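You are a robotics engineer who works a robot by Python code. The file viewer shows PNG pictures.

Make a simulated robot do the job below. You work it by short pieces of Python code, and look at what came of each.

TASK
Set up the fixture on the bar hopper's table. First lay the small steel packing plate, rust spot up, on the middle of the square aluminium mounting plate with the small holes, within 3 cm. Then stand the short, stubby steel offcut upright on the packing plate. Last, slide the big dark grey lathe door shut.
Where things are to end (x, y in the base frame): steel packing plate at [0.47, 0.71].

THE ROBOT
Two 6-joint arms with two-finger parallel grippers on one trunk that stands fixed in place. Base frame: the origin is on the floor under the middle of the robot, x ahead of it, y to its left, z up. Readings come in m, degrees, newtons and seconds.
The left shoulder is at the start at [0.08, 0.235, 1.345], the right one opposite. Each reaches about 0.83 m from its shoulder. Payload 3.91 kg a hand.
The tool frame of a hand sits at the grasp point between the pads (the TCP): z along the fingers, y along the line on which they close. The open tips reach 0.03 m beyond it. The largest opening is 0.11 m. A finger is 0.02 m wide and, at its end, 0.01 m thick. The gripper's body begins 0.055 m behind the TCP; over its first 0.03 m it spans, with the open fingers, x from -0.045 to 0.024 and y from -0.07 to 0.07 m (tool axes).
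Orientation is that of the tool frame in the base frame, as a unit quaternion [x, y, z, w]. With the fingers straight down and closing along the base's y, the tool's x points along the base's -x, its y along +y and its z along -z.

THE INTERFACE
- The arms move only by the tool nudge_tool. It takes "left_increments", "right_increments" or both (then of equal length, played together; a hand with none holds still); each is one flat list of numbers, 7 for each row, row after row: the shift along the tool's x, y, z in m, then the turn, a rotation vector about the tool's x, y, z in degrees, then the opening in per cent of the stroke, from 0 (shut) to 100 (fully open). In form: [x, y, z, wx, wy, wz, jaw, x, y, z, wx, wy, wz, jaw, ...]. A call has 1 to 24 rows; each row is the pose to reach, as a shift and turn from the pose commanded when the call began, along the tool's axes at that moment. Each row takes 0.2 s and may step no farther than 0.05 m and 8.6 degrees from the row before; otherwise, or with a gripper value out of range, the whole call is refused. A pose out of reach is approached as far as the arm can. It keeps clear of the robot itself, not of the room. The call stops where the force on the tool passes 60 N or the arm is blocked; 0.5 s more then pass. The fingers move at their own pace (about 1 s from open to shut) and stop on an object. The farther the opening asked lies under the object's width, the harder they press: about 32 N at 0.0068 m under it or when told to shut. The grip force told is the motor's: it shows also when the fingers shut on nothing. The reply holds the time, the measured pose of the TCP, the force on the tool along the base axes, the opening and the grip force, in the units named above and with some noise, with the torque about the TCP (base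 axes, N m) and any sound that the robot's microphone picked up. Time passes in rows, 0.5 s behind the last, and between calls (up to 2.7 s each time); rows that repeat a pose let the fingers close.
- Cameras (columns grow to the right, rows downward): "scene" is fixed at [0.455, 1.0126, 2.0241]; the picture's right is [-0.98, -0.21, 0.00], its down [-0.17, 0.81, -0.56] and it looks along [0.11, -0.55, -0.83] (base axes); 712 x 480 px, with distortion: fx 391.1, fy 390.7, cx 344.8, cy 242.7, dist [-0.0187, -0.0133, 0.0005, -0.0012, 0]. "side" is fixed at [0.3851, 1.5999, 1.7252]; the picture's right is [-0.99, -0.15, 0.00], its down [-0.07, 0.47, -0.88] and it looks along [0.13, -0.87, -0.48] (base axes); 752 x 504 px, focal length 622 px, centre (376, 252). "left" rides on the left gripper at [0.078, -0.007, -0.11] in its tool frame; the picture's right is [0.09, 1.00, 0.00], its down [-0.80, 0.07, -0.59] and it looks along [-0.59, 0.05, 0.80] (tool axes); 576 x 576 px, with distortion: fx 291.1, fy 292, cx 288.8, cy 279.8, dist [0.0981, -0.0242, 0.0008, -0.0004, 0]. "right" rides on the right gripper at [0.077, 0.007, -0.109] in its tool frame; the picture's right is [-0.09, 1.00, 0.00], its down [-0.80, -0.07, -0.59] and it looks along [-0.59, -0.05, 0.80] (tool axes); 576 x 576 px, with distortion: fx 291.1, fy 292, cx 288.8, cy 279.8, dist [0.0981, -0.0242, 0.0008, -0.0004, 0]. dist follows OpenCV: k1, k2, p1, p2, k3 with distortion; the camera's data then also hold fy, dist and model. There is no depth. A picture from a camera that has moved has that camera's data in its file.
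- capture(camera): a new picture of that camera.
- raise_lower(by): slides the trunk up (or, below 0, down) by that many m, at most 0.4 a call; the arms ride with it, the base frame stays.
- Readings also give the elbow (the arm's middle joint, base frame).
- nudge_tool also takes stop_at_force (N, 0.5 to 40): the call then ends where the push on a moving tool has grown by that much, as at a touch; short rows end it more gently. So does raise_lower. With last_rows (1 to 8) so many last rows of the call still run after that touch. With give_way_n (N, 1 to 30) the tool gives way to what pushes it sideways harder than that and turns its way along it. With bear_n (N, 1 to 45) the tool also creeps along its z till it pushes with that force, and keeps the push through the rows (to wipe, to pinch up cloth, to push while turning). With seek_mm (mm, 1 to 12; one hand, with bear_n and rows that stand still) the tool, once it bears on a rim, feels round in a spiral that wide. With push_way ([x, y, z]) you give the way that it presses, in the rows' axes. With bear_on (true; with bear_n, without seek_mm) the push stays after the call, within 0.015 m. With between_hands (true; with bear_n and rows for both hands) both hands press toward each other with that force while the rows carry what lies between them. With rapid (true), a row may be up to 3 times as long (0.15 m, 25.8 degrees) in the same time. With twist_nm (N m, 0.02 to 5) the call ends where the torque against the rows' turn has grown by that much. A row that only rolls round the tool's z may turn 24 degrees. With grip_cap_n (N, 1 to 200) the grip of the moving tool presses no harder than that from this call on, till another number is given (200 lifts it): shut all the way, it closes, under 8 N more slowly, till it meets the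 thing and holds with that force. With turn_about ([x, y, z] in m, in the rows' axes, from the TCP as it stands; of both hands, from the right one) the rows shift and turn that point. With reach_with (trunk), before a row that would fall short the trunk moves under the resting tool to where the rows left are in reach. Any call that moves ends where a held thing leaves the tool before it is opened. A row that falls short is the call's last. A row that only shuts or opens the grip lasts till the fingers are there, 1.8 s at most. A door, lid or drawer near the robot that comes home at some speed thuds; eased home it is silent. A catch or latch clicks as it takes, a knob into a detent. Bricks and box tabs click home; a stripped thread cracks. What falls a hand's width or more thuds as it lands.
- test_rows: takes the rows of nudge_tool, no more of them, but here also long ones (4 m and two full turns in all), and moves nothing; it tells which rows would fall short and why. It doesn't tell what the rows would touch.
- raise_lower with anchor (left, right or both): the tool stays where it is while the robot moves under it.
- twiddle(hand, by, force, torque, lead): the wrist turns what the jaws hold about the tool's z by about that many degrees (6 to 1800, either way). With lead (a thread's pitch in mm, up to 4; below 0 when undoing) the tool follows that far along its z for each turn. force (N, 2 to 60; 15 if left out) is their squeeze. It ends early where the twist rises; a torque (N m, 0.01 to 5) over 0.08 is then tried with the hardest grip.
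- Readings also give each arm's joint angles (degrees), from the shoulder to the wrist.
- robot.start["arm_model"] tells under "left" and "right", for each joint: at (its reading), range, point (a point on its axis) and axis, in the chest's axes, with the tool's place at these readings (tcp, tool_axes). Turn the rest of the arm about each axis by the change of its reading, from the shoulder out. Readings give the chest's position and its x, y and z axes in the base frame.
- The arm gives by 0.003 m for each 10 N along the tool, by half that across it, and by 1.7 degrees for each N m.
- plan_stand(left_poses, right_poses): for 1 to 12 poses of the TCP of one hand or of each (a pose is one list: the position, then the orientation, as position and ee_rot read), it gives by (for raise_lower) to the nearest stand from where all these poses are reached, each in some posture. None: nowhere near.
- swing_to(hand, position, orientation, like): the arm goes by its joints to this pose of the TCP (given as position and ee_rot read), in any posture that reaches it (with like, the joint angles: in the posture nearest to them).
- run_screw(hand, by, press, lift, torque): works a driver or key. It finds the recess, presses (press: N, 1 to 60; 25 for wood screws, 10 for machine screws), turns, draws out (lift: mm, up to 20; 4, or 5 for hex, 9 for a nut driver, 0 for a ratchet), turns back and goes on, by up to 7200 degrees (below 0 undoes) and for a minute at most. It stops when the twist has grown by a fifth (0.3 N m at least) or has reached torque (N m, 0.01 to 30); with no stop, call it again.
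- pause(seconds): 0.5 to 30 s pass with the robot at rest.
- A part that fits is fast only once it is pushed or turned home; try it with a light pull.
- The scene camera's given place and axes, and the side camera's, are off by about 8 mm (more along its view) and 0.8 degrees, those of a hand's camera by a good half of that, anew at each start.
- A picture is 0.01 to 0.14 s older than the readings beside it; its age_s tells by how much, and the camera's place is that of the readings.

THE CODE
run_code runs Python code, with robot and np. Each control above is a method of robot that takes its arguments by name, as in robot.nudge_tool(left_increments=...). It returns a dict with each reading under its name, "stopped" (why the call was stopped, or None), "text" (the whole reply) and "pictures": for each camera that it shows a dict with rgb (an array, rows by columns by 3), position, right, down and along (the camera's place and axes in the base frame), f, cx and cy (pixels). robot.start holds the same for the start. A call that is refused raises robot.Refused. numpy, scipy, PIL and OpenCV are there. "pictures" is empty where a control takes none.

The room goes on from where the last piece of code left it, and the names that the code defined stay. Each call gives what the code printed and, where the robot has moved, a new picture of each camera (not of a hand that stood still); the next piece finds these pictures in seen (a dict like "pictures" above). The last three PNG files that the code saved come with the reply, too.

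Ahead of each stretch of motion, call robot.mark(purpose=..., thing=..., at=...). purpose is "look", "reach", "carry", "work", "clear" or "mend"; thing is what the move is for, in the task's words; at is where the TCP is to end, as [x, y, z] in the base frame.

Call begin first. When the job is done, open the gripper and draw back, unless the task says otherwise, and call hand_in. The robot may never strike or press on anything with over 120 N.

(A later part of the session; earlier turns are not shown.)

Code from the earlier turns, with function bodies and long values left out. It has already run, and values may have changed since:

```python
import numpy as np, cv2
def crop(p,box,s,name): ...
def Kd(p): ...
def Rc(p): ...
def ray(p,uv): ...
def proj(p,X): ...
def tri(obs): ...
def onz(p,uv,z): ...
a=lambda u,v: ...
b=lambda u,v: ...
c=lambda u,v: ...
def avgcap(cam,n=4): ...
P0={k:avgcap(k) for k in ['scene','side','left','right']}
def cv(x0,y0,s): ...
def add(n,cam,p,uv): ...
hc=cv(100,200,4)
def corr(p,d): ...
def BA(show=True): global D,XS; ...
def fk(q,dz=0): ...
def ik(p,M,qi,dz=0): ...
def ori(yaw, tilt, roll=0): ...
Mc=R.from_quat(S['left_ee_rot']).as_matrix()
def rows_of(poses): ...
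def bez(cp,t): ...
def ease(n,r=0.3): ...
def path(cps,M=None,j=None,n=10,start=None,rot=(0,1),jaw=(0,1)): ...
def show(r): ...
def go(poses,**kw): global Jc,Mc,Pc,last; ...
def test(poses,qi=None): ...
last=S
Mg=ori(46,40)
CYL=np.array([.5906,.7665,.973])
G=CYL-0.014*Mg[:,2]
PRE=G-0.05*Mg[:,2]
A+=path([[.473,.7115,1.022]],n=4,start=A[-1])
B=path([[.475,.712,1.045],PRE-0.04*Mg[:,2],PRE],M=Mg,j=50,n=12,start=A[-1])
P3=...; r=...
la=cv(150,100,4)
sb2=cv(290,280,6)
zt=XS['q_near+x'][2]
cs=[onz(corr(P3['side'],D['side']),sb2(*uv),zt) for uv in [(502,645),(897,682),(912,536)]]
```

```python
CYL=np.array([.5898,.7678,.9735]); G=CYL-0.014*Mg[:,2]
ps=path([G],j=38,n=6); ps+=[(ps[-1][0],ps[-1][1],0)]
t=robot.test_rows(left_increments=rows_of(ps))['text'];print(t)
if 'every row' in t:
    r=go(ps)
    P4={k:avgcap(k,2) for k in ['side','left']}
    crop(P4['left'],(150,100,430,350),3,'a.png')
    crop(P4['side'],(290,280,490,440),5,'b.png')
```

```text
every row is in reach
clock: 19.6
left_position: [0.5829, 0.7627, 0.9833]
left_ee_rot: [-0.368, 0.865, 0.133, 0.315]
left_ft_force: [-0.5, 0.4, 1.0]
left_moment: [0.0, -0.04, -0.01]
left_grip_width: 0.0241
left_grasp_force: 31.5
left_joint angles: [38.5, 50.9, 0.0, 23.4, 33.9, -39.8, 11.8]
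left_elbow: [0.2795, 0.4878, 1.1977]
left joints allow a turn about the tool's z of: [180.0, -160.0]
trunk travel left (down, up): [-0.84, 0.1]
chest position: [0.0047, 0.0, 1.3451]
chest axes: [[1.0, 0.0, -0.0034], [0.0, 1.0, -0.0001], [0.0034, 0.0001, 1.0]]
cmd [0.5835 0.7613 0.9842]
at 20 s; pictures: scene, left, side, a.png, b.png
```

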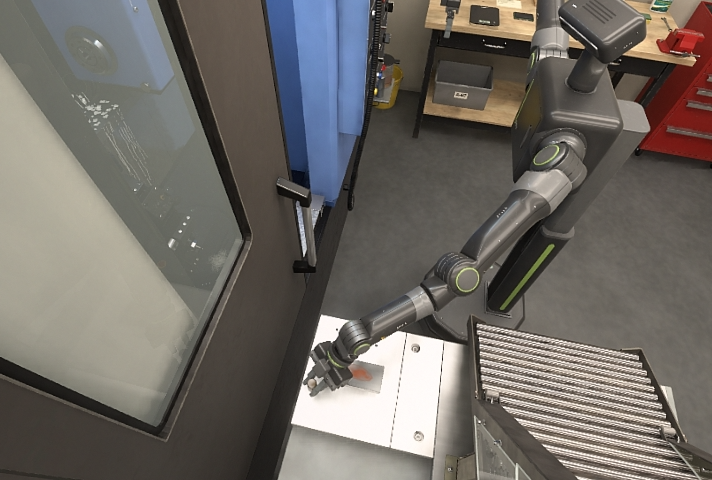

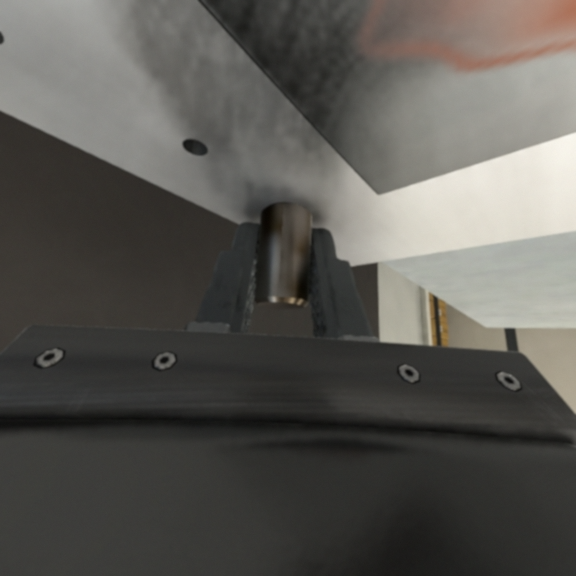

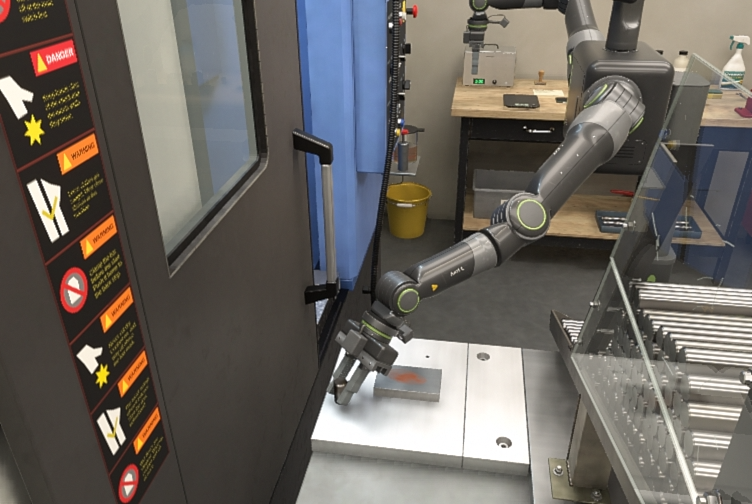

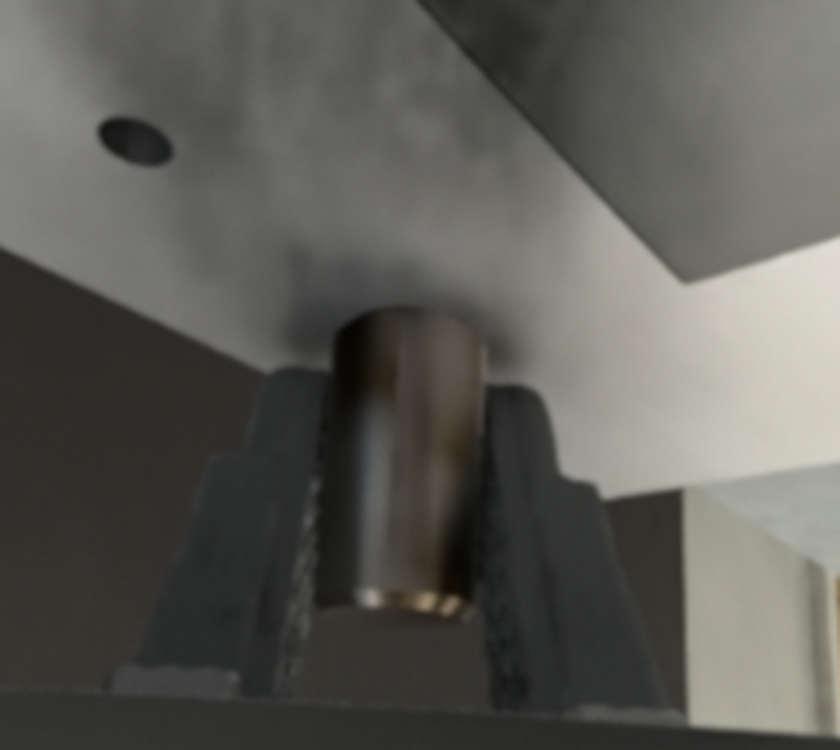

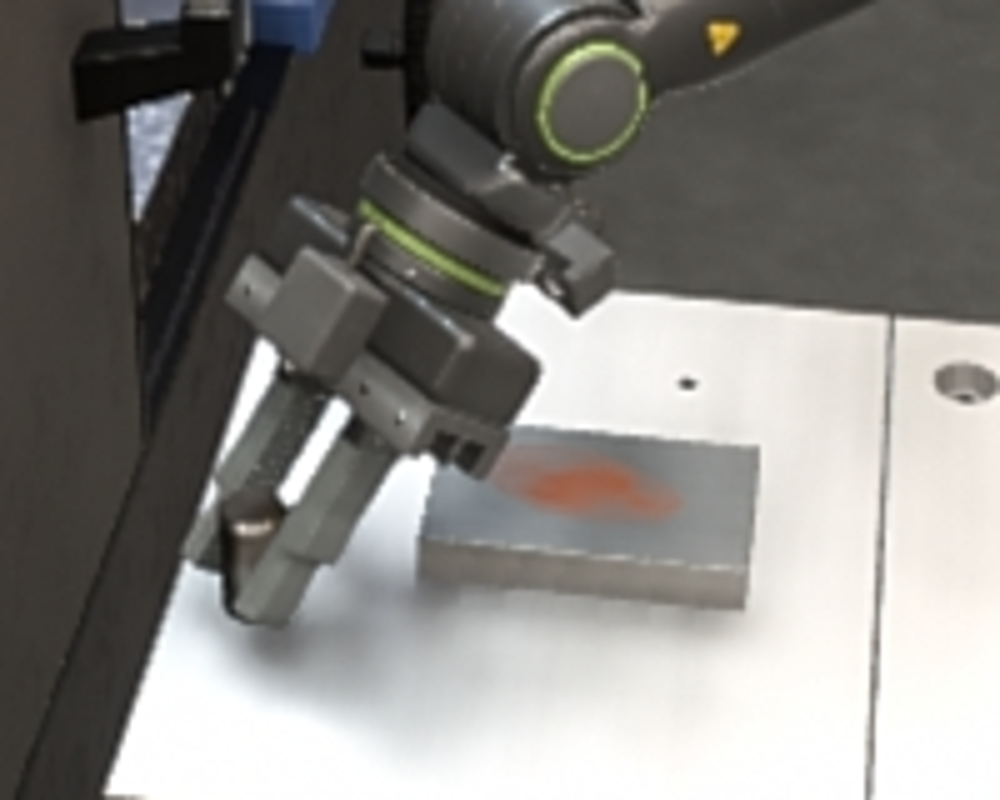

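```python
T=G+np.array([.4725-.5898,.7105-.7678,.02])
ps=path([G+[0,0,.075],T+[0,0,.06],T+[0,0,.01]],n=11)
q=np.array(last['left_joint angles'])
for p,M,j in ps:
    q,e=ik(p,M,q);print(p,fk(q)[2][3],round(e,1))
t=robot.test_rows(left_increments=rows_of(ps))['text'];print(t)
if 'every row' in t and fk(q)[2][3][2]>1.11:
    robot.mark(purpose='carry',thing='steel offcut',at=[float(x) for x in T])
    r=go(ps)
    P5={k:avgcap(k,2) for k in ['side','left']}
    crop(P5['left'],(150,100,430,350),3,'a.png')
    crop(P5['side'],(320,260,520,420),5,'b.png')
```

```text
[0.5835 0.7613 0.9878] [0.2872 0.4865 1.2027] 0.0
[0.5821 0.7606 0.9982] [0.2761 0.4922 1.1985] 0.0
[0.5758 0.7575 1.0144] [0.2556 0.5024 1.1926] 0.0
[0.5612 0.7504 1.031 ] [0.2256 0.516  1.188 ] 0.0
[0.5426 0.7413 1.0415] [0.1952 0.5287 1.1877] 0.0
[0.5221 0.7313 1.0465] [0.1658 0.5397 1.1912] 0.0
[0.5012 0.7211 1.0462] [0.1384 0.5485 1.1973] 0.0
[0.4813 0.7114 1.0394] [0.1147 0.5541 1.2025] 0.0
[0.4696 0.7057 1.0277] [0.1025 0.5543 1.2007] 0.0
[0.4665 0.7041 1.0178] [0.1    0.5518 1.1951] 0.0
[0.4662 0.704  1.0142] [0.1002 0.5506 1.1926] 0.0
every row is in reach
clock: 22.1
left_position: [0.4656, 0.7049, 1.0145]
left_ee_rot: [-0.369, 0.865, 0.133, 0.314]
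left_ft_force: [0.2, -0.2, -1.0]
left_moment: [0.01, -0.03, -0.04]
left_grip_width: 0.0241
left_grasp_force: 31.8
left_joint angles: [-0.9, 64.9, 0.0, 80.1, 37.1, -54.5, 47.3]
left_elbow: [0.0949, 0.5513, 1.1999]
left joints allow a turn about the tool's z of: [220.0, -120.0]
trunk travel left (down, up): [-0.84, 0.1]
chest position: [0.0037, 0.0002, 1.345]
chest axes: [[1.0, 0.0, -0.0029], [0.0, 1.0, -0.0005], [0.0029, 0.0005, 1.0]]
cmd [0.4662 0.704  1.0142]
at 22 s; pictures: scene, left, side, a.png, b.png
```

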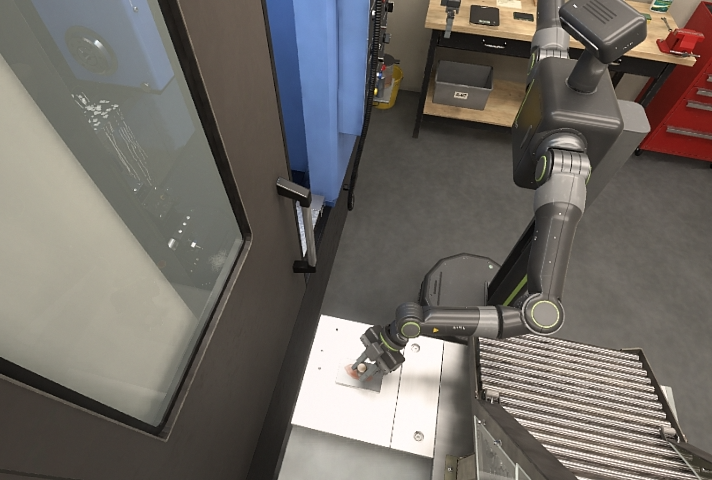

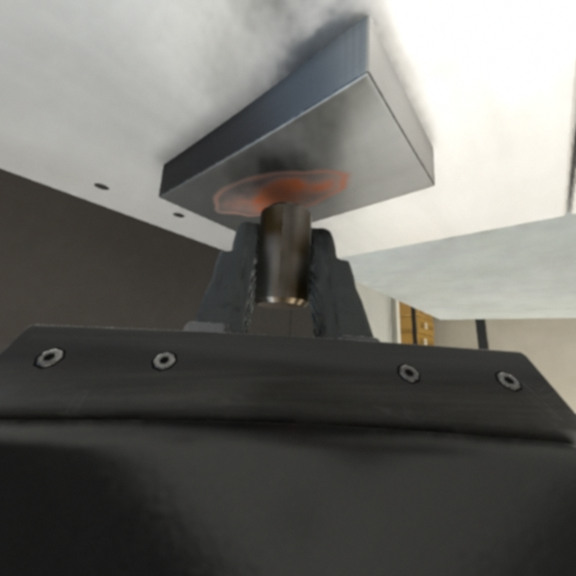

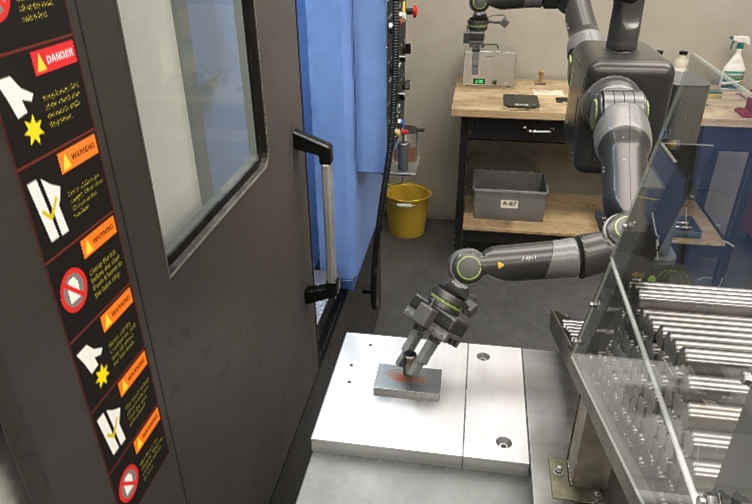

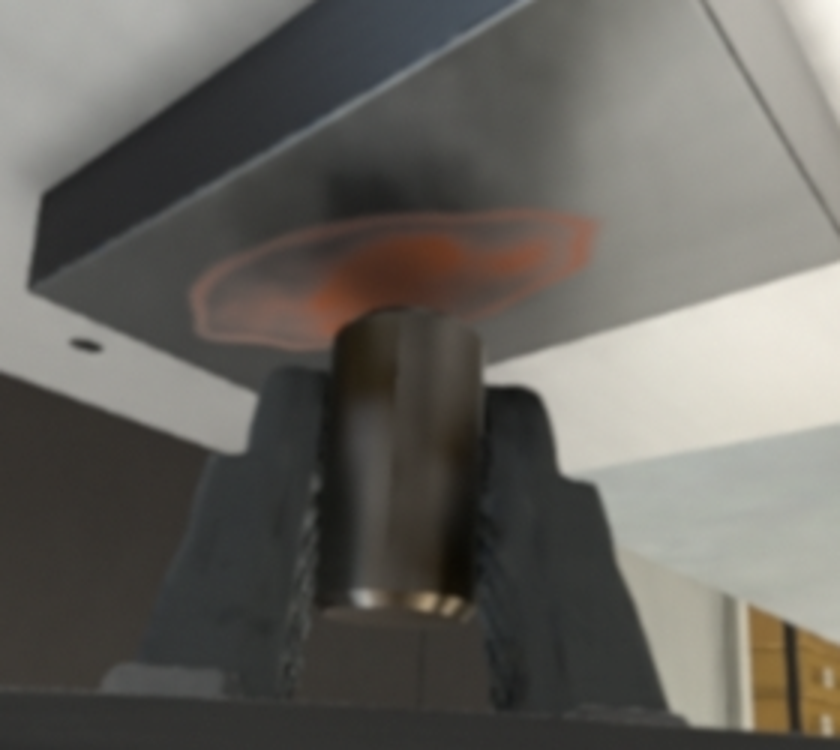

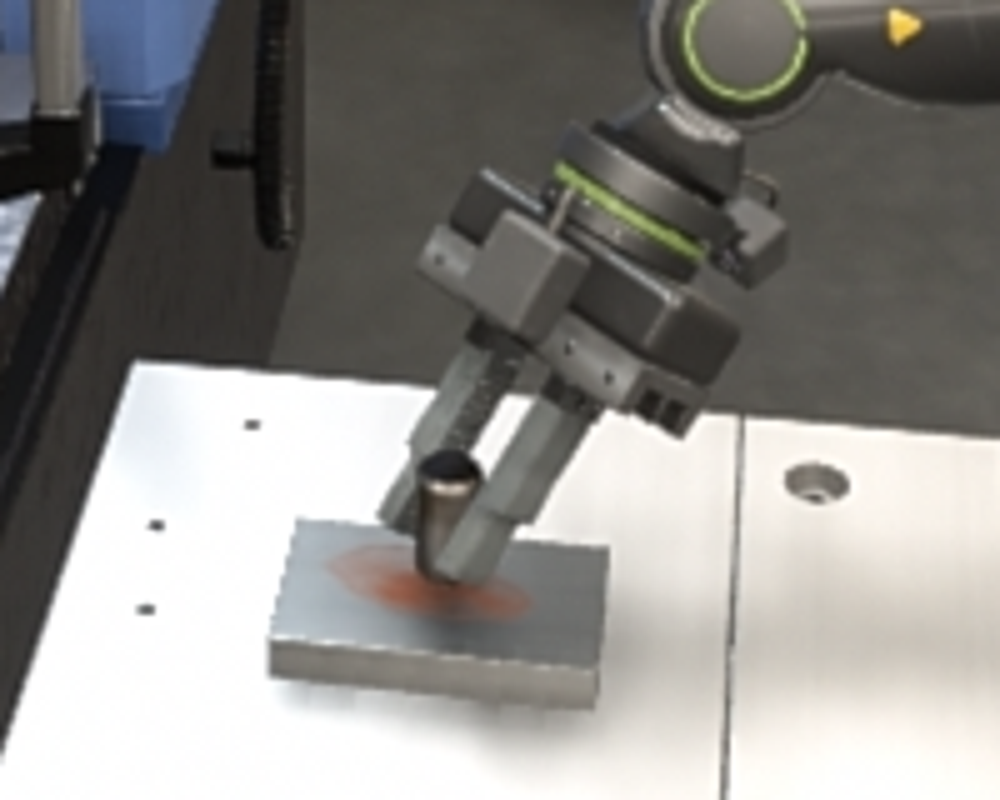

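```python
ps=[(np.array([T[0],T[1],z]),Mc,0) for z in [1.011,1.008,1.006,1.0045,1.003,1.0015,1.0005]]
r=go(ps,stop_at_force=3)
P6={k:avgcap(k,3) for k in ['side','left','scene','right']}
crop(P6['left'],(150,100,430,350),3,'a.png')
crop(P6['side'],(270,0,450,340),4,'b.png')
crop(P6['scene'],(240,0,420,300),4,'c.png')
```

```text
STOPPED stopped in row 7 (left hand): the force on the tool changed by as much as was asked; the commanded pose now lies on the row's line, as far along as the tool got
clock: 24.0
left_position: [0.4662, 0.7052, 1.0035]
left_ee_rot: [-0.367, 0.865, 0.132, 0.315]
left_ft_force: [-0.4, 0.7, -0.9]
left_moment: [0.03, -0.01, 0.01]
left_grip_width: 0.0241
left_grasp_force: 32.4
left_joint angles: [-0.5, 63.4, 0.0, 78.8, 36.0, -53.5, 46.5]
left_elbow: [0.0972, 0.5474, 1.1851]
left joints allow a turn about the tool's z of: [210.0, -120.0]
trunk travel left (down, up): [-0.84, 0.1]
chest position: [0.0034, -0.0001, 1.345]
chest axes: [[1.0, -0.0001, -0.0027], [0.0001, 1.0, -0.0003], [0.0027, 0.0003, 1.0]]
stopped in row 7 (left hand): the force on the tool changed by as much as was asked; the commanded pose now lies on the row's line, as far along as the tool got
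cmd [0.4662 0.7052 1.0035]
at 24 s; pictures: scene, left, side, a.png, b.png, c.png
```

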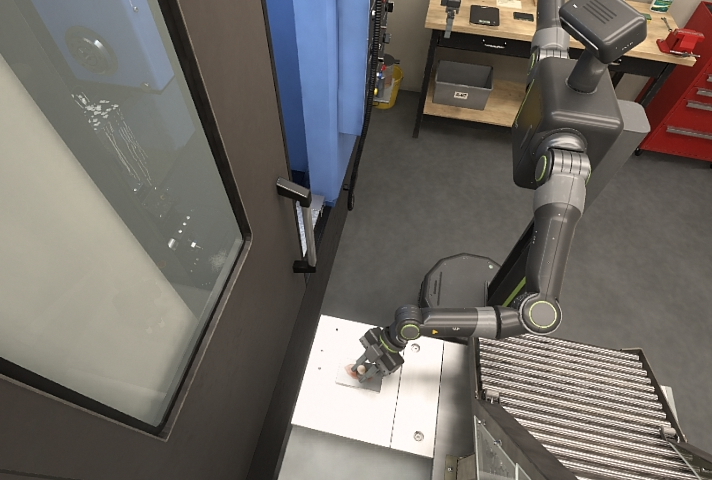

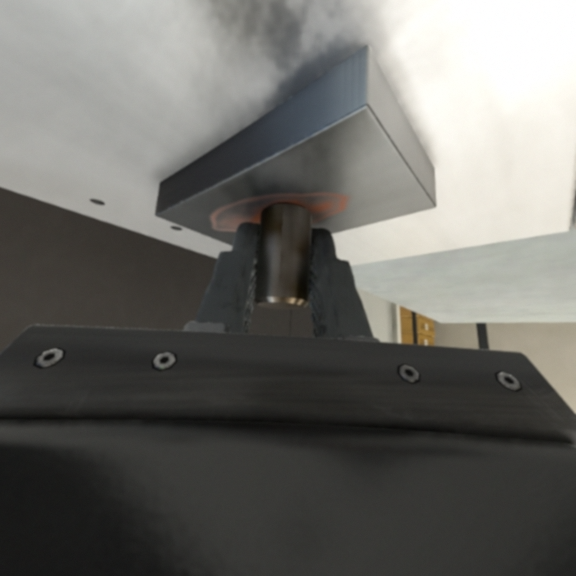

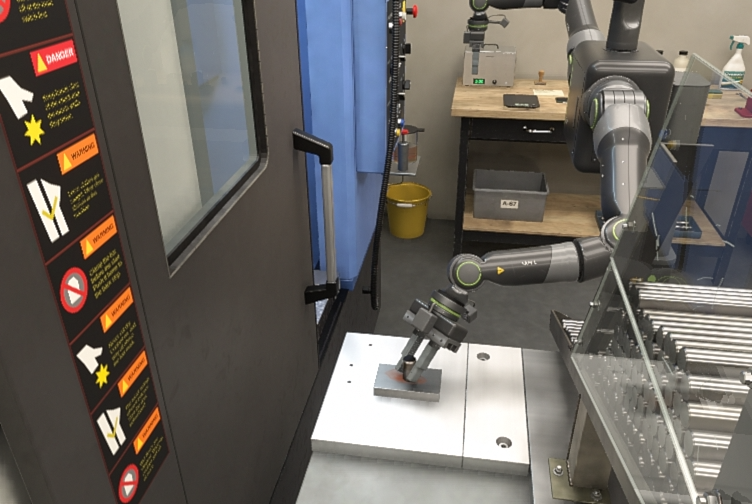

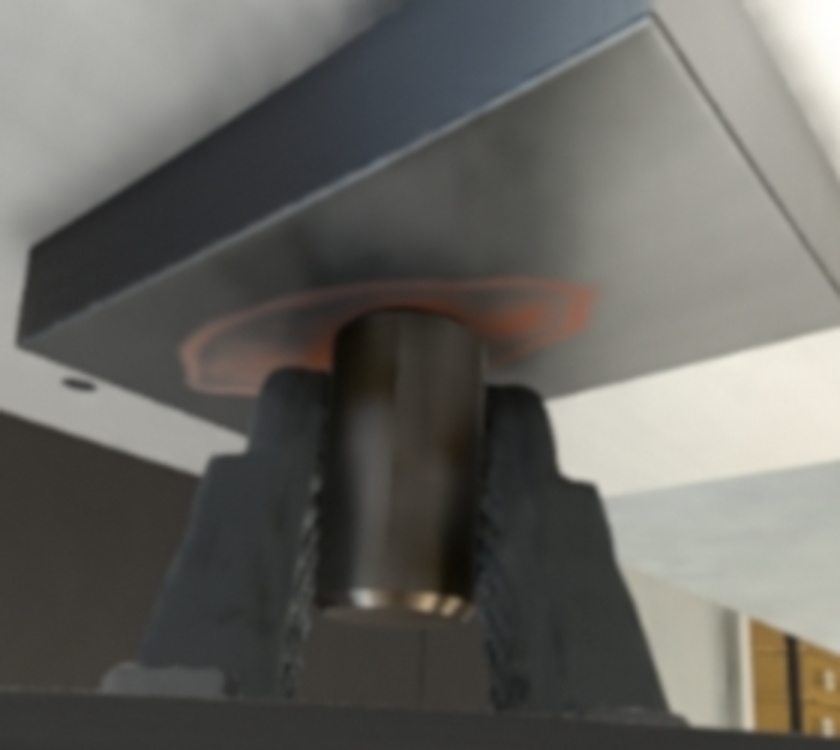

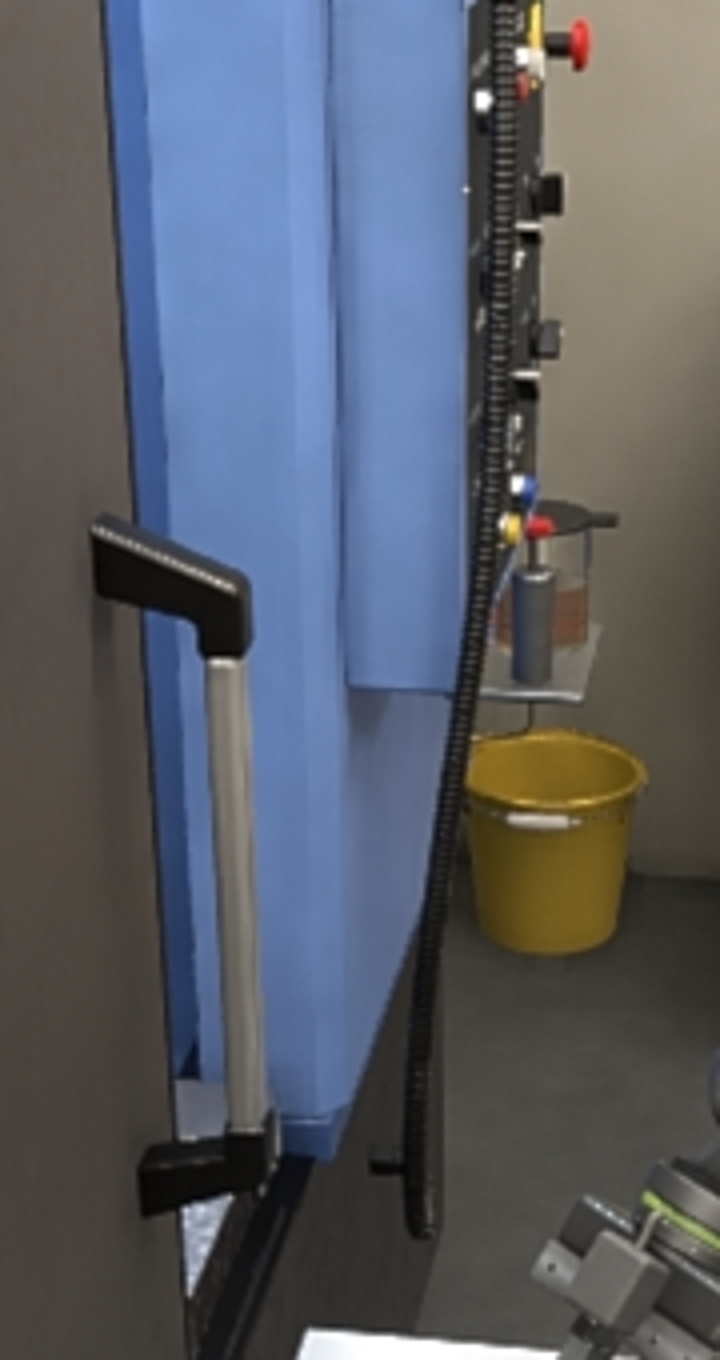

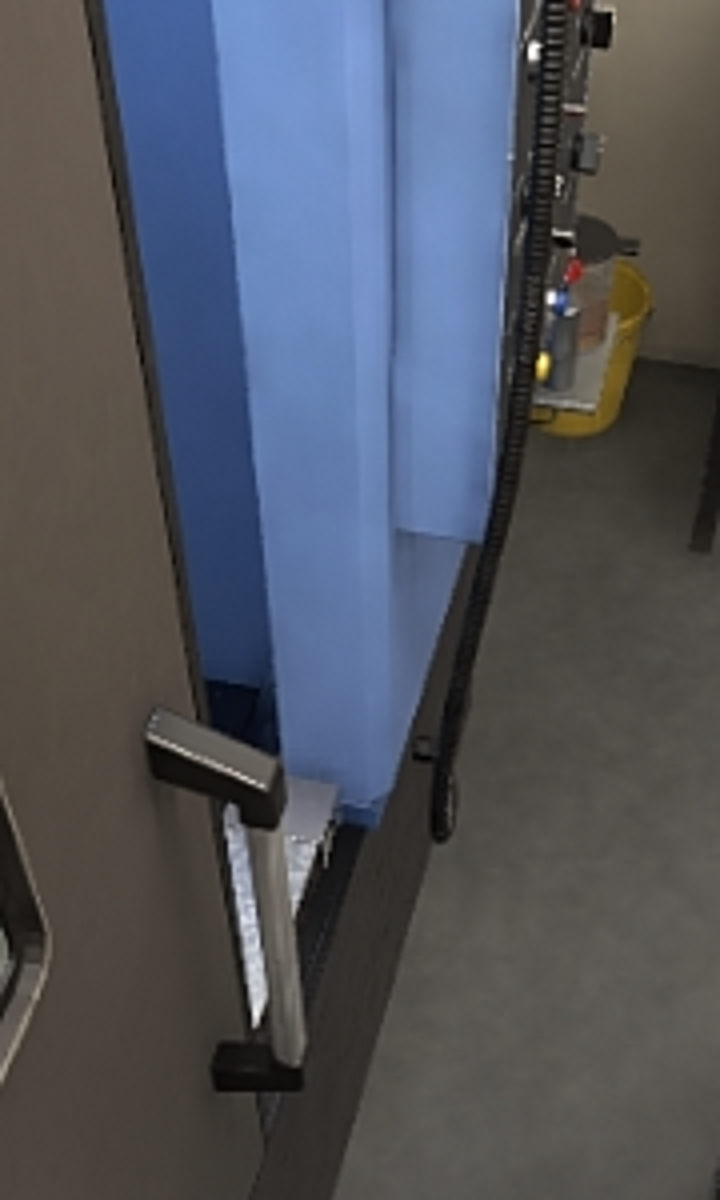

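```python
Pc=np.array([T[0],T[1],1.0035])
CS=corr(P6['side'],D['side']);CC=corr(P6['scene'],D['scene']);CL0=corr(P0['left'],D['left'])
b_=cv(270,0,4);c_=cv(240,0,4)
for n,u,v in [('panel_low_in',(349,687),(396,528)),('white',(483,100),(534,51)),('dot',(466,189),(510,157)),('peg',(378,1160),(422,746)),('cable_low',(424,1238),(443,841)),('yellow',(511,528),(541,366)),('bar_top',(226,658),(262,828)),('bar_bot',(246,1130),(289,1066)),('lowin',(141,1170),(214,1066))]:
    X,e=tri([(CS,b_(*u)),(CC,c_(*v))]);print(n,X,e)
def onx(p,uv,x):
    o,v=ray(p,uv);return o+v*(x-o[0])/v[0]
def ony(p,uv,y):
    o,v=ray(p,uv);return o+v*(y-o[1])/v[1]
print('door edge',onx(CL0,hc(628,155),.75),onx(CL0,hc(570,530),.75),onx(CL0,hc(520,455),.77))
print('bar',[onx(CL0,hc(*u),.68) for u in [(696,345),(749,345),(684,540),(750,540)]])
print('bar x',[ony(CS,b_(*u),.41) for u in [(215,900),(256,900)]])
print('jamb',[ony(CS,b_(*u),-.097) for u in [(168,450),(300,450),(335,450)]],[ony(CC,c_(*u),-.097) for u in [(245,350),(355,350),(390,350)]])
for z in [1.05,1.13,1.2]:
  for tilt in [90,75,60]:
    q=np.array([18,33,0,90,19,-19,15.]);print('z',z,'tilt',tilt)
    for x,y in [(.6,.41),(.68,.41),(.68,.3),(.68,.2),(.68,.1),(.68,0.03),(.68,-.04),(.6,-.04)]:
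        q,e=ik(np.array([x,y,z]),ori(0,tilt),q);ps=fk(q)[2];print('  ',x,y,q.round(0),round(e,1),ps[3].round(2))
```

```text
panel_low_in [ 0.729  -0.1468  1.0285] [array([-0.2, -0. ]), array([0.2, 0. ])]
white [ 0.6371 -0.2163  1.4458] [array([0.1, 0. ]), array([-0.1,  0. ])]
dot [ 0.6401 -0.1508  1.3975] [array([-0.1, -0. ]), array([0.1, 0. ])]
peg [ 0.7586 -0.4092  0.4347] [array([0.5, 0. ]), array([-0.4, -0. ])]
cable_low [ 0.6862 -0.2193  0.4781] [array([-0.4, -0. ]), array([0.3, 0. ])]
yellow [ 0.6267 -0.3254  1.1014] [array([ 0.3, -0. ]), array([-0.2, -0. ])]
bar_top [0.6816 0.4238 1.2689] [array([-0.1, -0. ]), array([0.1, 0. ])]
bar_bot [0.6813 0.4273 0.9851] [array([ 0.1, -0. ]), array([-0., -0.])]
lowin [0.7477 0.419  0.9466] [array([ 0., -0.]), array([ 0., -0.])]
door edge [0.75   0.3382 0.659 ] [0.75   0.3418 1.0542] [0.77   0.3047 0.9808]
bar [array([0.68  , 0.3987, 0.986 ]), array([0.68  , 0.4265, 0.983 ]), array([0.68  , 0.3986, 1.1222]), array([0.68  , 0.4268, 1.1201])]
bar x [array([0.6973, 0.41  , 1.1217]), array([0.6741, 0.41  , 1.1234])]
jamb [array([ 0.847 , -0.097 ,  1.2218]), array([ 0.7505, -0.097 ,  1.2257]), array([ 0.7252, -0.097 ,  1.2268])] [array([ 0.8469, -0.097 ,  1.2349]), array([ 0.7517, -0.097 ,  1.2497]), array([ 0.7221, -0.097 ,  1.2543])]
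z 1.05 tilt 90
   0.6 0.41 [ 3. 30.  0. 92.  9. -5. 21.] 0.0 [0.12 0.41 1.04]
   0.68 0.41 [ 16.  27.   0.  76.  64.  -4. -37.] 0.0 [0.2  0.39 1.05]
   0.68 0.3 [ 16.  13.   0.  84.  -2. -10.  15.] 0.0 [0.2  0.31 1.02]
   0.68 0.2 [ 17.  -1.   0.  85. -23. -12.  22.] 0.0 [0.2  0.22 1.02]
   0.68 0.1 [ 19. -15.   0.  80. -56. -11.  42.] 0.0 [0.2  0.14 1.03]
   0.68 0.03 [ 21. -22.   0.  73. -91. -12.  70.] 0.0 [0.21 0.1  1.05]
   0.68 -0.04 [  28.  -23.    0.   58. -134.  -14.  115.] 29.9 [0.24 0.09 1.07]
   0.6 -0.04 [ 13. -23.   0.  74. -50.  12.  27.] 71.2 [0.17 0.1  1.03]
z 1.05 tilt 75
   0.6 0.41 [  5.  34.   0.  99.  22. -27.  13.] 0.0 [0.13 0.43 1.06]
   0.68 0.41 [ 18.  30.   0.  82.  28. -26.   1.] 0.0 [0.21 0.4  1.06]
   0.68 0.3 [ 18.  15.   0.  90.   7. -33.   8.] 0.0 [0.21 0.32 1.03]
   0.68 0.2 [ 19.  -1.   0.  91.  -8. -35.   8.] 0.0 [0.22 0.22 1.02]
   0.68 0.1 [ 21. -15.   0.  86. -26. -32.  12.] 0.0 [0.22 0.14 1.04]
   0.68 0.03 [ 23. -23.   0.  79. -40. -29.  20.] 2.7 [0.22 0.09 1.05]
   0.68 -0.04 [ 29. -23.   0.  68. -37. -24.  21.] 37.7 [0.24 0.09 1.07]
   0.6 -0.04 [ 15. -23.   0.  87.   9. -28. -26.] 80.7 [0.18 0.1  1.04]
z 1.05 tilt 60
   0.6 0.41 [  9.  37.   0. 101.  28. -49.  12.] 0.0 [0.16 0.44 1.07]
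   0.68 0.41 [ 22.  32.   0.  84.  29. -46.   3.] 0.0 [0.23 0.41 1.08]
   0.68 0.3 [ 23.  16.   0.  92.  11. -54.   7.] 0.0 [0.24 0.32 1.05]
   0.68 0.2 [ 25.   1.   0.  92.  -5. -57.   7.] 0.0 [0.25 0.23 1.03]
   0.68 0.1 [ 27. -14.   0.  88. -20. -54.   9.] 0.0 [0.24 0.14 1.05]
   0.68 0.03 [ 29. -22.   0.  81. -32. -50.  14.] 0.0 [0.24 0.09 1.07]
   0.68 -0.04 [ 36. -23.   0.  70. -28. -50.  16.] 31.1 [0.27 0.08 1.09]
   0.6 -0.04 [ 24. -23.   0.  90.  -8. -59.  -4.] 76.1 [0.22 0.09 1.06]
z 1.13 tilt 90
   0.6 0.41 [  5.  37.   0. 104.   6. -18.  32.] 0.0 [0.13 0.45 1.07]
   0.68 0.41 [ 17.  32.   0.  88.  20. -16.  12.] 0.0 [0.21 0.42 1.07]
   0.68 0.3 [ 19.  16.   0.  95.   1. -24.  15.] 0.0 [0.22 0.32 1.03]
   0.68 0.2 [ 20.  -1.   0.  96. -12. -26.  11.] 0.0 [0.22 0.22 1.02]
   0.68 0.1 [ 21. -16.   0.  92. -29. -23.  12.] 0.0 [0.22 0.13 1.04]
   0.68 0.03 [ 24. -23.   0.  85. -41. -19.  19.] 10.7 [0.22 0.09 1.06]
   0.68 -0.04 [ 29. -23.   0.  74. -42. -11.  22.] 45.7 [0.24 0.09 1.07]
   0.6 -0.04 [ 16. -23.   0.  91.  37. -19. -57.] 87.3 [0.18 0.09 1.04]
z 1.13 tilt 75
   0.6 0.41 [  8.  42.   0. 108.  22. -39.  22.] 0.0 [0.15 0.47 1.09]
   0.68 0.41 [ 21.  35.   0.  92.  26. -37.  10.] 0.0 [0.22 0.43 1.09]
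   0.68 0.3 [ 23.  18.   0. 100.   8. -47.  11.] 0.0 [0.24 0.34 1.05]
   0.68 0.2 [ 24.   1.   0. 100.  -7. -49.   7.] 0.0 [0.25 0.23 1.03]
   0.68 0.1 [ 26. -16.   0.  96. -22. -46.   6.] 0.0 [0.24 0.13 1.05]
   0.68 0.03 [ 28. -23.   0.  89. -29. -42.   8.] 11.2 [0.24 0.09 1.07]
   0.68 -0.04 [ 34. -23.   0.  80. -23. -41.   7.] 46.4 [0.26 0.08 1.08]
   0.6 -0.04 [ 23. -23.   0.  99.   1. -52. -16.] 88.8 [0.21 0.09 1.05]
z 1.13 tilt 60
   0.6 0.41 [ 14.  44.   0. 108.  32. -59.  19.] 0.0 [0.18 0.48 1.11]
   0.68 0.41 [ 26.  37.   0.  92.  31. -57.   9.] 0.0 [0.25 0.43 1.11]
   0.68 0.3 [ 29.  20.   0.  99.  13. -67.  10.] 0.0 [0.27 0.34 1.07]
   0.68 0.2 [ 31.   3.   0. 100.  -3. -70.   8.] 0.0 [0.28 0.24 1.05]
   0.68 0.1 [ 33. -14.   0.  95. -19. -67.   7.] 0.0 [0.27 0.14 1.07]
   0.68 0.03 [ 35. -23.   0.  89. -30. -63.  10.] 0.7 [0.27 0.08 1.09]
   0.68 -0.04 [ 43. -23.   0.  78. -25. -65.  13.] 33.5 [0.3  0.08 1.11]
   0.6 -0.04 [ 34. -23.   0.  97. -11. -78.   1.] 77.2 [0.26 0.08 1.08]
z 1.2 tilt 90
   0.6 0.41 [  8.  45.   0. 111.   9. -28.  37.] 0.0 [0.15 0.48 1.1 ]
   0.68 0.41 [ 21.  37.   0.  95.  18. -26.  19.] 0.0 [0.22 0.44 1.09]
   0.68 0.3 [ 23.  19.   0. 103.   3. -36.  16.] 0.0 [0.24 0.34 1.05]
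   0.68 0.2 [ 25.   1.   0. 104.  -9. -39.   9.] 0.0 [0.25 0.23 1.04]
   0.68 0.1 [ 27. -17.   0.  99. -24. -35.   6.] 0.0 [0.24 0.12 1.05]
   0.68 0.03 [ 29. -23.   0.  92. -28. -30.   6.] 15.6 [0.24 0.09 1.07]
   0.68 -0.04 [ 34. -23.   0.  84. -21. -26.   2.] 51.4 [0.26 0.08 1.08]
   0.6 -0.04 [ 23. -23.   0. 102.  13. -38. -30.] 92.8 [0.21 0.09 1.05]
z 1.2 tilt 75
   0.6 0.41 [ 13.  50.   0. 114.  25. -47.  29.] 0.0 [0.17 0.5  1.13]
   0.68 0.41 [ 25.  40.   0.  97.  28. -46.  15.] 0.0 [0.24 0.45 1.12]
   0.68 0.3 [ 28.  22.   0. 105.  10. -58.  14.] 0.0 [0.27 0.35 1.07]
   0.68 0.2 [ 31.   3.   0. 106.  -5. -62.   8.] 0.0 [0.28 0.24 1.06]
   0.68 0.1 [ 33. -15.   0. 101. -21. -58.   5.] 0.0 [0.27 0.13 1.07]
   0.68 0.03 [ 35. -23.   0.  95. -28. -54.   6.] 10.9 [0.27 0.08 1.09]
   0.68 -0.04 [ 42. -23.   0.  86. -23. -55.   7.] 45.6 [0.29 0.08 1.11]
   0.6 -0.04 [ 33. -23.   0. 105.  -6. -69.  -7.] 87.3 [0.26 0.08 1.08]
z 1.2 tilt 60
   0.6 0.41 [ 20.  52.   0. 112.  37. -66.  24.] 0.0 [0.2  0.5  1.15]
   0.68 0.41 [ 32.  41.   0.  95.  34. -66.  12.] 0.0 [0.27 0.45 1.14]
   0.68 0.3 [ 35.  24.   0. 103.  16. -77.  13.] 0.0 [0.31 0.36 1.1 ]
   0.68 0.2 [ 38.   5.   0. 104.  -1. -81.   9.] 0.0 [0.32 0.25 1.08]
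   0.68 0.1 [ 40. -12.   0.  99. -18. -79.   7.] 0.0 [0.31 0.14 1.09]
   0.68 0.03 [ 42. -22.   0.  93. -29. -74.   9.] 0.0 [0.3  0.08 1.11]
   0.68 -0.04 [ 50. -23.   0.  82. -25. -75.  14.] 28.3 [0.32 0.07 1.14]
   0.6 -0.04 [ 44. -23.   0.  99. -14. -91.   5.] 70.8 [0.3  0.07 1.12]
at 24 s; pictures: none, as the robot has not moved
```

```python
for z,tilt in [(1.08,75),(1.12,80),(1.12,65)]:
  for hd in [0,-15,-25,-35]:
    M=ori(hd,tilt)
    ps=[(Pc-0.07*Mc[:,2],Mc,50),(np.array([.685,.413,z])-.09*M[:,2],M,70)]+[(np.array([.683,y,z]),M,70) for y in [.413,.3,.2,.1,.06,.04,.02,0,-.02,-.04,-.06]]
    print(z,tilt,hd,robot.test_rows(left_increments=rows_of(ps))['text'][:600]);print()
```

```text
1.08 75 0 left hand would fall short: row 6, 7, 8, 9, 10, 11, 12, 13 (row 6: the arm would meet the robot's body; short by 0.027 m and 0.0 degrees; the last pose is in reach with the trunk moved by -0.4 m; with reach_with the robot looks for a place from which the rows are in reach)

1.08 75 -15 left hand would fall short: row 7, 8, 9, 10, 11, 12, 13 (row 7: the arm would meet the robot's body; short by 0.013 m and 0.0 degrees; the last pose is in reach with the trunk moved by -0.35 m; with reach_with the robot looks for a place from which the rows are in reach)

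1.08 75 -25 left hand would fall short: row 9, 10, 11, 12, 13 (row 9: the arm would meet the robot's body; short by 0.01 m and 0.0 degrees; the last pose is in reach with the trunk moved by -0.25 m; with reach_with the robot looks for a place from which the rows are in reach)

1.08 75 -35 left hand would fall short: row 12, 13 (row 12: the arm would meet the robot's body; short by 0.021 m and 0.0 degrees; the last pose is in reach with the trunk moved by -0.2 m; with reach_with the robot looks for a place from which the rows are in reach)

1.12 80 0 left hand would fall short: row 6, 7, 8, 9, 10, 11, 12, 13 (row 6: the arm would meet the robot's body; short by 0.027 m and 0.0 degrees; the last pose is in reach with the trunk moved by -0.35 m; with reach_with the robot looks for a place from which the rows are in reach)

1.12 80 -15 left hand would fall short: row 7, 8, 9, 10, 11, 12, 13 (row 7: the arm would meet the robot's body; short by 0.011 m and 0.0 degrees; the last pose is in reach with the trunk moved by -0.3 m; with reach_with the robot looks for a place from which the rows are in reach)

1.12 80 -25 left hand would fall short: row 9, 10, 11, 12, 13 (row 9: the arm would meet the robot's body; short by 0.009 m and 0.0 degrees; the last pose is in reach with the trunk moved by -0.25 m; with reach_with the robot looks for a place from which the rows are in reach)

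1.12 80 -35 left hand would fall short: row 12, 13 (row 12: the arm would meet the robot's body; short by 0.021 m and 0.0 degrees; the last pose is in reach with the trunk moved by -0.15 m; with reach_with the robot looks for a place from which the rows are in reach)

1.12 65 0 left hand would fall short: row 7, 8, 9, 10, 11, 12, 13 (row 7: the arm would meet the robot's body; short by 0.04 m and 0.0 degrees; the last pose is in reach with the trunk moved by -0.3 m; with reach_with the robot looks for a place from which the rows are in reach)

1.12 65 -15 left hand would fall short: row 8, 9, 10, 11, 12, 13 (row 8: the arm would meet the robot's body; short by 0.01 m and 0.0 degrees; the last pose is in reach with the trunk moved by -0.25 m; with reach_with the robot looks for a place from which the rows are in reach)

1.12 65 -25 left hand would fall short: row 10, 11, 12, 13 (row 10: the arm would meet the robot's body; short by 0.01 m and 0.0 degrees; the last pose is in reach with the trunk moved by -0.2 m; with reach_with the robot looks for a place from which the rows are in reach)

1.12 65 -35 left hand would fall short: row 12, 13 (row 12: the arm would meet the robot's body; short by 0.005 m and 0.0 degrees; the last pose is in reach with the trunk moved by -0.1 m; with reach_with the robot looks for a place from which the rows are in reach)
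at 24 s; pictures: scene, side
```

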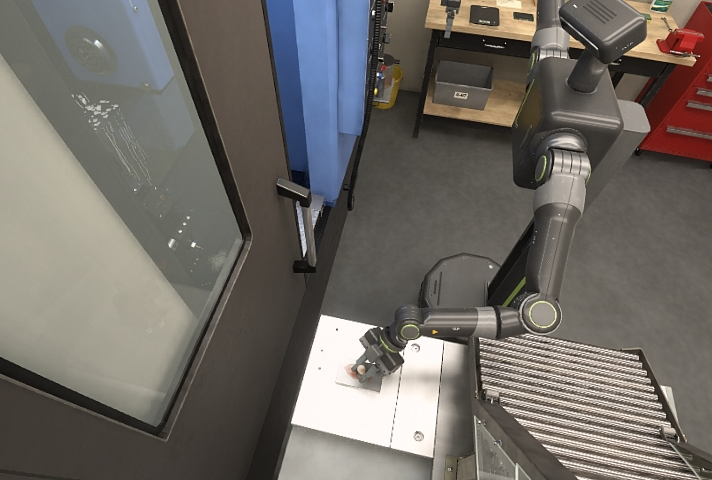

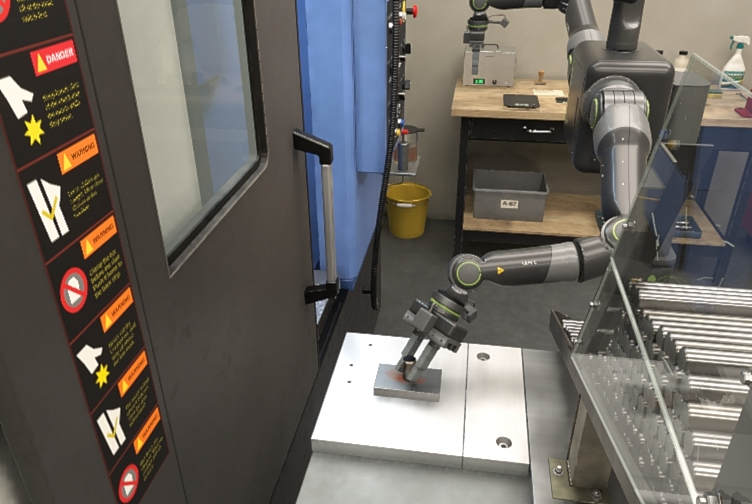

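```python
YS=[.413,.3,.2,.1,.04,.02,0,-.02,-.04,-.06]
for z,tilt in [(1.22,70),(1.22,60),(1.22,50)]:
  for hd in [-15,-25,-30,-35]:
    M=ori(hd,tilt); off=-0.008*M[:,2]
    ps=[(Pc-0.07*Mc[:,2],Mc,50),(np.array([.685,.413,z])-.09*M[:,2],M,70)]+[(np.array([.685,y,z])+off,M,70) for y in YS]
    print(z,tilt,hd,robot.test_rows(left_increments=rows_of(ps))['text'][:215])
    q=np.array([18,33,0,90,19,-49,15.])
    for i in [2,5,9]:
        q,e=ik(ps[i][0],M,q);print('     ',q.round(0),round(e,1),fk(q)[2][3].round(2))
for dz in [-.15,-.25]:
  for hd in [0,-15,-25]:
    M=ori(hd,70);q=np.array([18,33,0,90,19,-49,15.]);print(dz,hd)
    for y in [.413,.1,-.03]:
        q,e=ik(np.array([.68,y,1.2]),M,q,dz);print('     ',q.round(0),round(e,1),fk(q,dz)[2][3].round(2))
```

```text
1.22 70 -15 left hand would fall short: row 8, 9, 10, 11, 12 (row 8: the arm would meet the robot's body; short by 0.01 m and 0.0 degrees; the last pose is in reach with the trunk moved by -0.2 m; with reach_with the robot look
      [ 29.  49.   0.  92.  59. -49.  -7.] 0.0 [0.25 0.49 1.16]
      [ 37.  -5.   0. 104.   3. -70.  -3.] 0.0 [0.31 0.18 1.08]
      [ 41. -23.   0.  94. -14. -64.  -4.] 3.7 [0.29 0.08 1.1 ]
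1.22 70 -25 left hand would fall short: row 10, 11, 12 (row 10: the arm would meet the robot's body; short by 0.006 m and 0.0 degrees; the last pose is in reach with the trunk moved by -0.1 m; with reach_with the robot looks fo
      [ 30.  50.   0.  85.  77. -50. -25.] 0.0 [0.25 0.49 1.17]
      [ 38.   1.   0. 103.  18. -70.  -9.] 0.0 [0.32 0.22 1.08]
      [ 41. -18.   0.  95.  -0. -66. -12.] 0.0 [0.3 0.1 1.1]
1.22 70 -30 left hand would fall short: row 12 (row 12: the arm would meet the robot's body; short by 0.022 m and 0.0 degrees; the last pose is in reach with the trunk moved by -0.05 m; with reach_with the robot looks for a pla
      [ 32.  51.   0.  81.  85. -53. -34.] 0.0 [0.26 0.49 1.18]
      [ 38.   4.   0. 102.  26. -70. -12.] 0.0 [0.32 0.24 1.08]
      [ 41. -15.   0.  95.   8. -67. -15.] 0.0 [0.31 0.12 1.1 ]
1.22 70 -35 every row is in reach
      [ 34.  51.   0.  76.  91. -57. -42.] 0.0 [0.26 0.49 1.18]
      [ 39.   7.   0. 100.  33. -70. -15.] 0.0 [0.33 0.25 1.09]
      [ 42. -13.   0.  94.  15. -68. -18.] 0.0 [0.32 0.13 1.1 ]
1.22 60 -15 left hand would fall short: row 9, 10, 11, 12 (row 9: the arm would meet the robot's body; short by 0.004 m and 0.0 degrees; the last pose is in reach with the trunk moved by -0.15 m; with reach_with the robot looks
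      [ 34.  48.   0.  90.  57. -63.  -6.] 0.0 [0.27 0.48 1.17]
      [ 43.  -3.   0. 102.   3. -83.  -1.] 0.0 [0.33 0.19 1.1 ]
      [ 46. -22.   0.  92. -15. -76.  -1.] 0.0 [0.31 0.08 1.12]
1.22 60 -25 left hand would fall short: row 12 (row 12: the arm would meet the robot's body; short by 0.022 m and 0.0 degrees; the last pose is in reach with the trunk moved by -0.05 m; with reach_with the robot looks for a pla
      [ 35.  50.   0.  83.  70. -63. -20.] 0.0 [0.27 0.49 1.19]
      [ 43.   2.   0. 101.  17. -82.  -6.] 0.0 [0.34 0.22 1.1 ]
      [ 46. -17.   0.  93.  -1. -78.  -8.] 0.0 [0.33 0.11 1.12]
1.22 60 -30 every row is in reach
      [ 37.  50.   0.  80.  76. -65. -28.] 0.0 [0.28 0.49 1.19]
      [ 43.   5.   0.  99.  24. -82.  -9.] 0.0 [0.34 0.24 1.11]
      [ 47. -14.   0.  92.   6. -78. -11.] 0.0 [0.33 0.12 1.12]
1.22 60 -35 every row is in reach
      [ 38.  51.   0.  76.  82. -68. -35.] 0.0 [0.28 0.49 1.2 ]
      [ 44.   7.   0.  98.  31. -82. -12.] 0.0 [0.35 0.25 1.11]
      [ 47. -12.   0.  91.  12. -79. -14.] 0.0 [0.34 0.13 1.12]
1.22 50 -15 left hand would fall short: row 11, 12 (row 11: the arm would meet the robot's body; short by 0.007 m and 0.0 degrees; the last pose is in reach with the trunk moved by -0.05 m; with reach_with the robot looks for a
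      [ 40.  47.   0.  86.  54. -76.  -6.] 0.0 [0.3  0.47 1.19]
      [ 48.  -2.   0.  97.   4. -94.   1.] 0.0 [0.36 0.19 1.12]
      [ 52. -19.   0.  87. -12. -88.   2.] 0.0 [0.34 0.09 1.15]
1.22 50 -25 every row is in reach
      [ 41.  49.   0.  81.  65. -76. -19.] 0.0 [0.3  0.48 1.2 ]
      [ 49.   3.   0.  96.  17. -93.  -5.] 0.0 [0.36 0.22 1.13]
      [ 53. -15.   0.  88.  -1. -88.  -5.] 0.0 [0.35 0.11 1.14]
1.22 50 -30 every row is in reach
      [ 42.  49.   0.  77.  69. -77. -25.] 0.0 [0.3  0.48 1.2 ]
      [ 49.   5.   0.  95.  22. -93.  -8.] 0.0 [0.37 0.23 1.13]
      [ 53. -13.   0.  87.   5. -89.  -8.] 0.0 [0.36 0.12 1.15]
1.22 50 -35 every row is in reach
      [ 43.  49.   0.  74.  73. -79. -32.] 0.0 [0.31 0.48 1.21]
      [ 49.   7.   0.  94.  28. -92. -11.] 0.0 [0.37 0.24 1.13]
      [ 53. -11.   0.  87.  11. -89. -11.] 0.0 [0.36 0.13 1.15]
-0.15 0
      [ 43.  50.   0.  98.  38. -69.  17.] 0.0 [0.3  0.48 1.06]
      [ 56.  -8.   0. 103. -16. -88.   8.] 0.0 [0.37 0.15 1.01]
      [ 62. -23.   0.  88. -31. -81.  13.] 9.4 [0.35 0.06 1.04]
-0.15 -15
      [ 43.  55.   0.  92.  61. -62.  -0.] 0.0 [0.29 0.5  1.08]
      [ 55.   1.   0. 105.   6. -87.   4.] 0.0 [0.38 0.2  1.01]
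      [ 59. -19.   0.  94. -14. -80.   3.] 0.0 [0.36 0.08 1.03]
-0.15 -25
      [ 44.  56.   0.  85.  76. -62. -15.] 0.0 [0.29 0.5  1.09]
      [ 54.   7.   0. 103.  21. -85.   1.] 0.0 [0.39 0.23 1.01]
      [ 59. -14.   0.  94.   0. -80.  -2.] 0.0 [0.37 0.11 1.02]
-0.25 0
      [ 58.  51.   0.  93.  42. -80.  14.] 0.0 [0.34 0.47 1.03]
      [ 71.  -1.   0.  98. -11. -98.  12.] 0.0 [0.42 0.16 0.99]
      [ 76. -18.   0.  83. -27. -90.  17.] 0.0 [0.39 0.06 1.01]
-0.25 -15
      [ 57.  56.   0.  86.  62. -73.   0.] 0.0 [0.33 0.49 1.04]
      [ 69.   6.   0.  99.  11. -95.   9.] 0.0 [0.43 0.21 0.99]
      [ 74. -12.   0.  88.  -8. -89.   9.] 0.0 [0.4  0.1  1.01]
-0.25 -25
      [ 58.  57.   0.  80.  75. -73. -12.] 0.0 [0.32 0.49 1.05]
      [ 69.  12.   0.  98.  25. -92.   6.] 0.0 [0.43 0.24 1.  ]
      [ 74.  -8.   0.  89.   6. -88.   5.] 0.0 [0.41 0.12 1.  ]
at 24 s; pictures: scene, side
```

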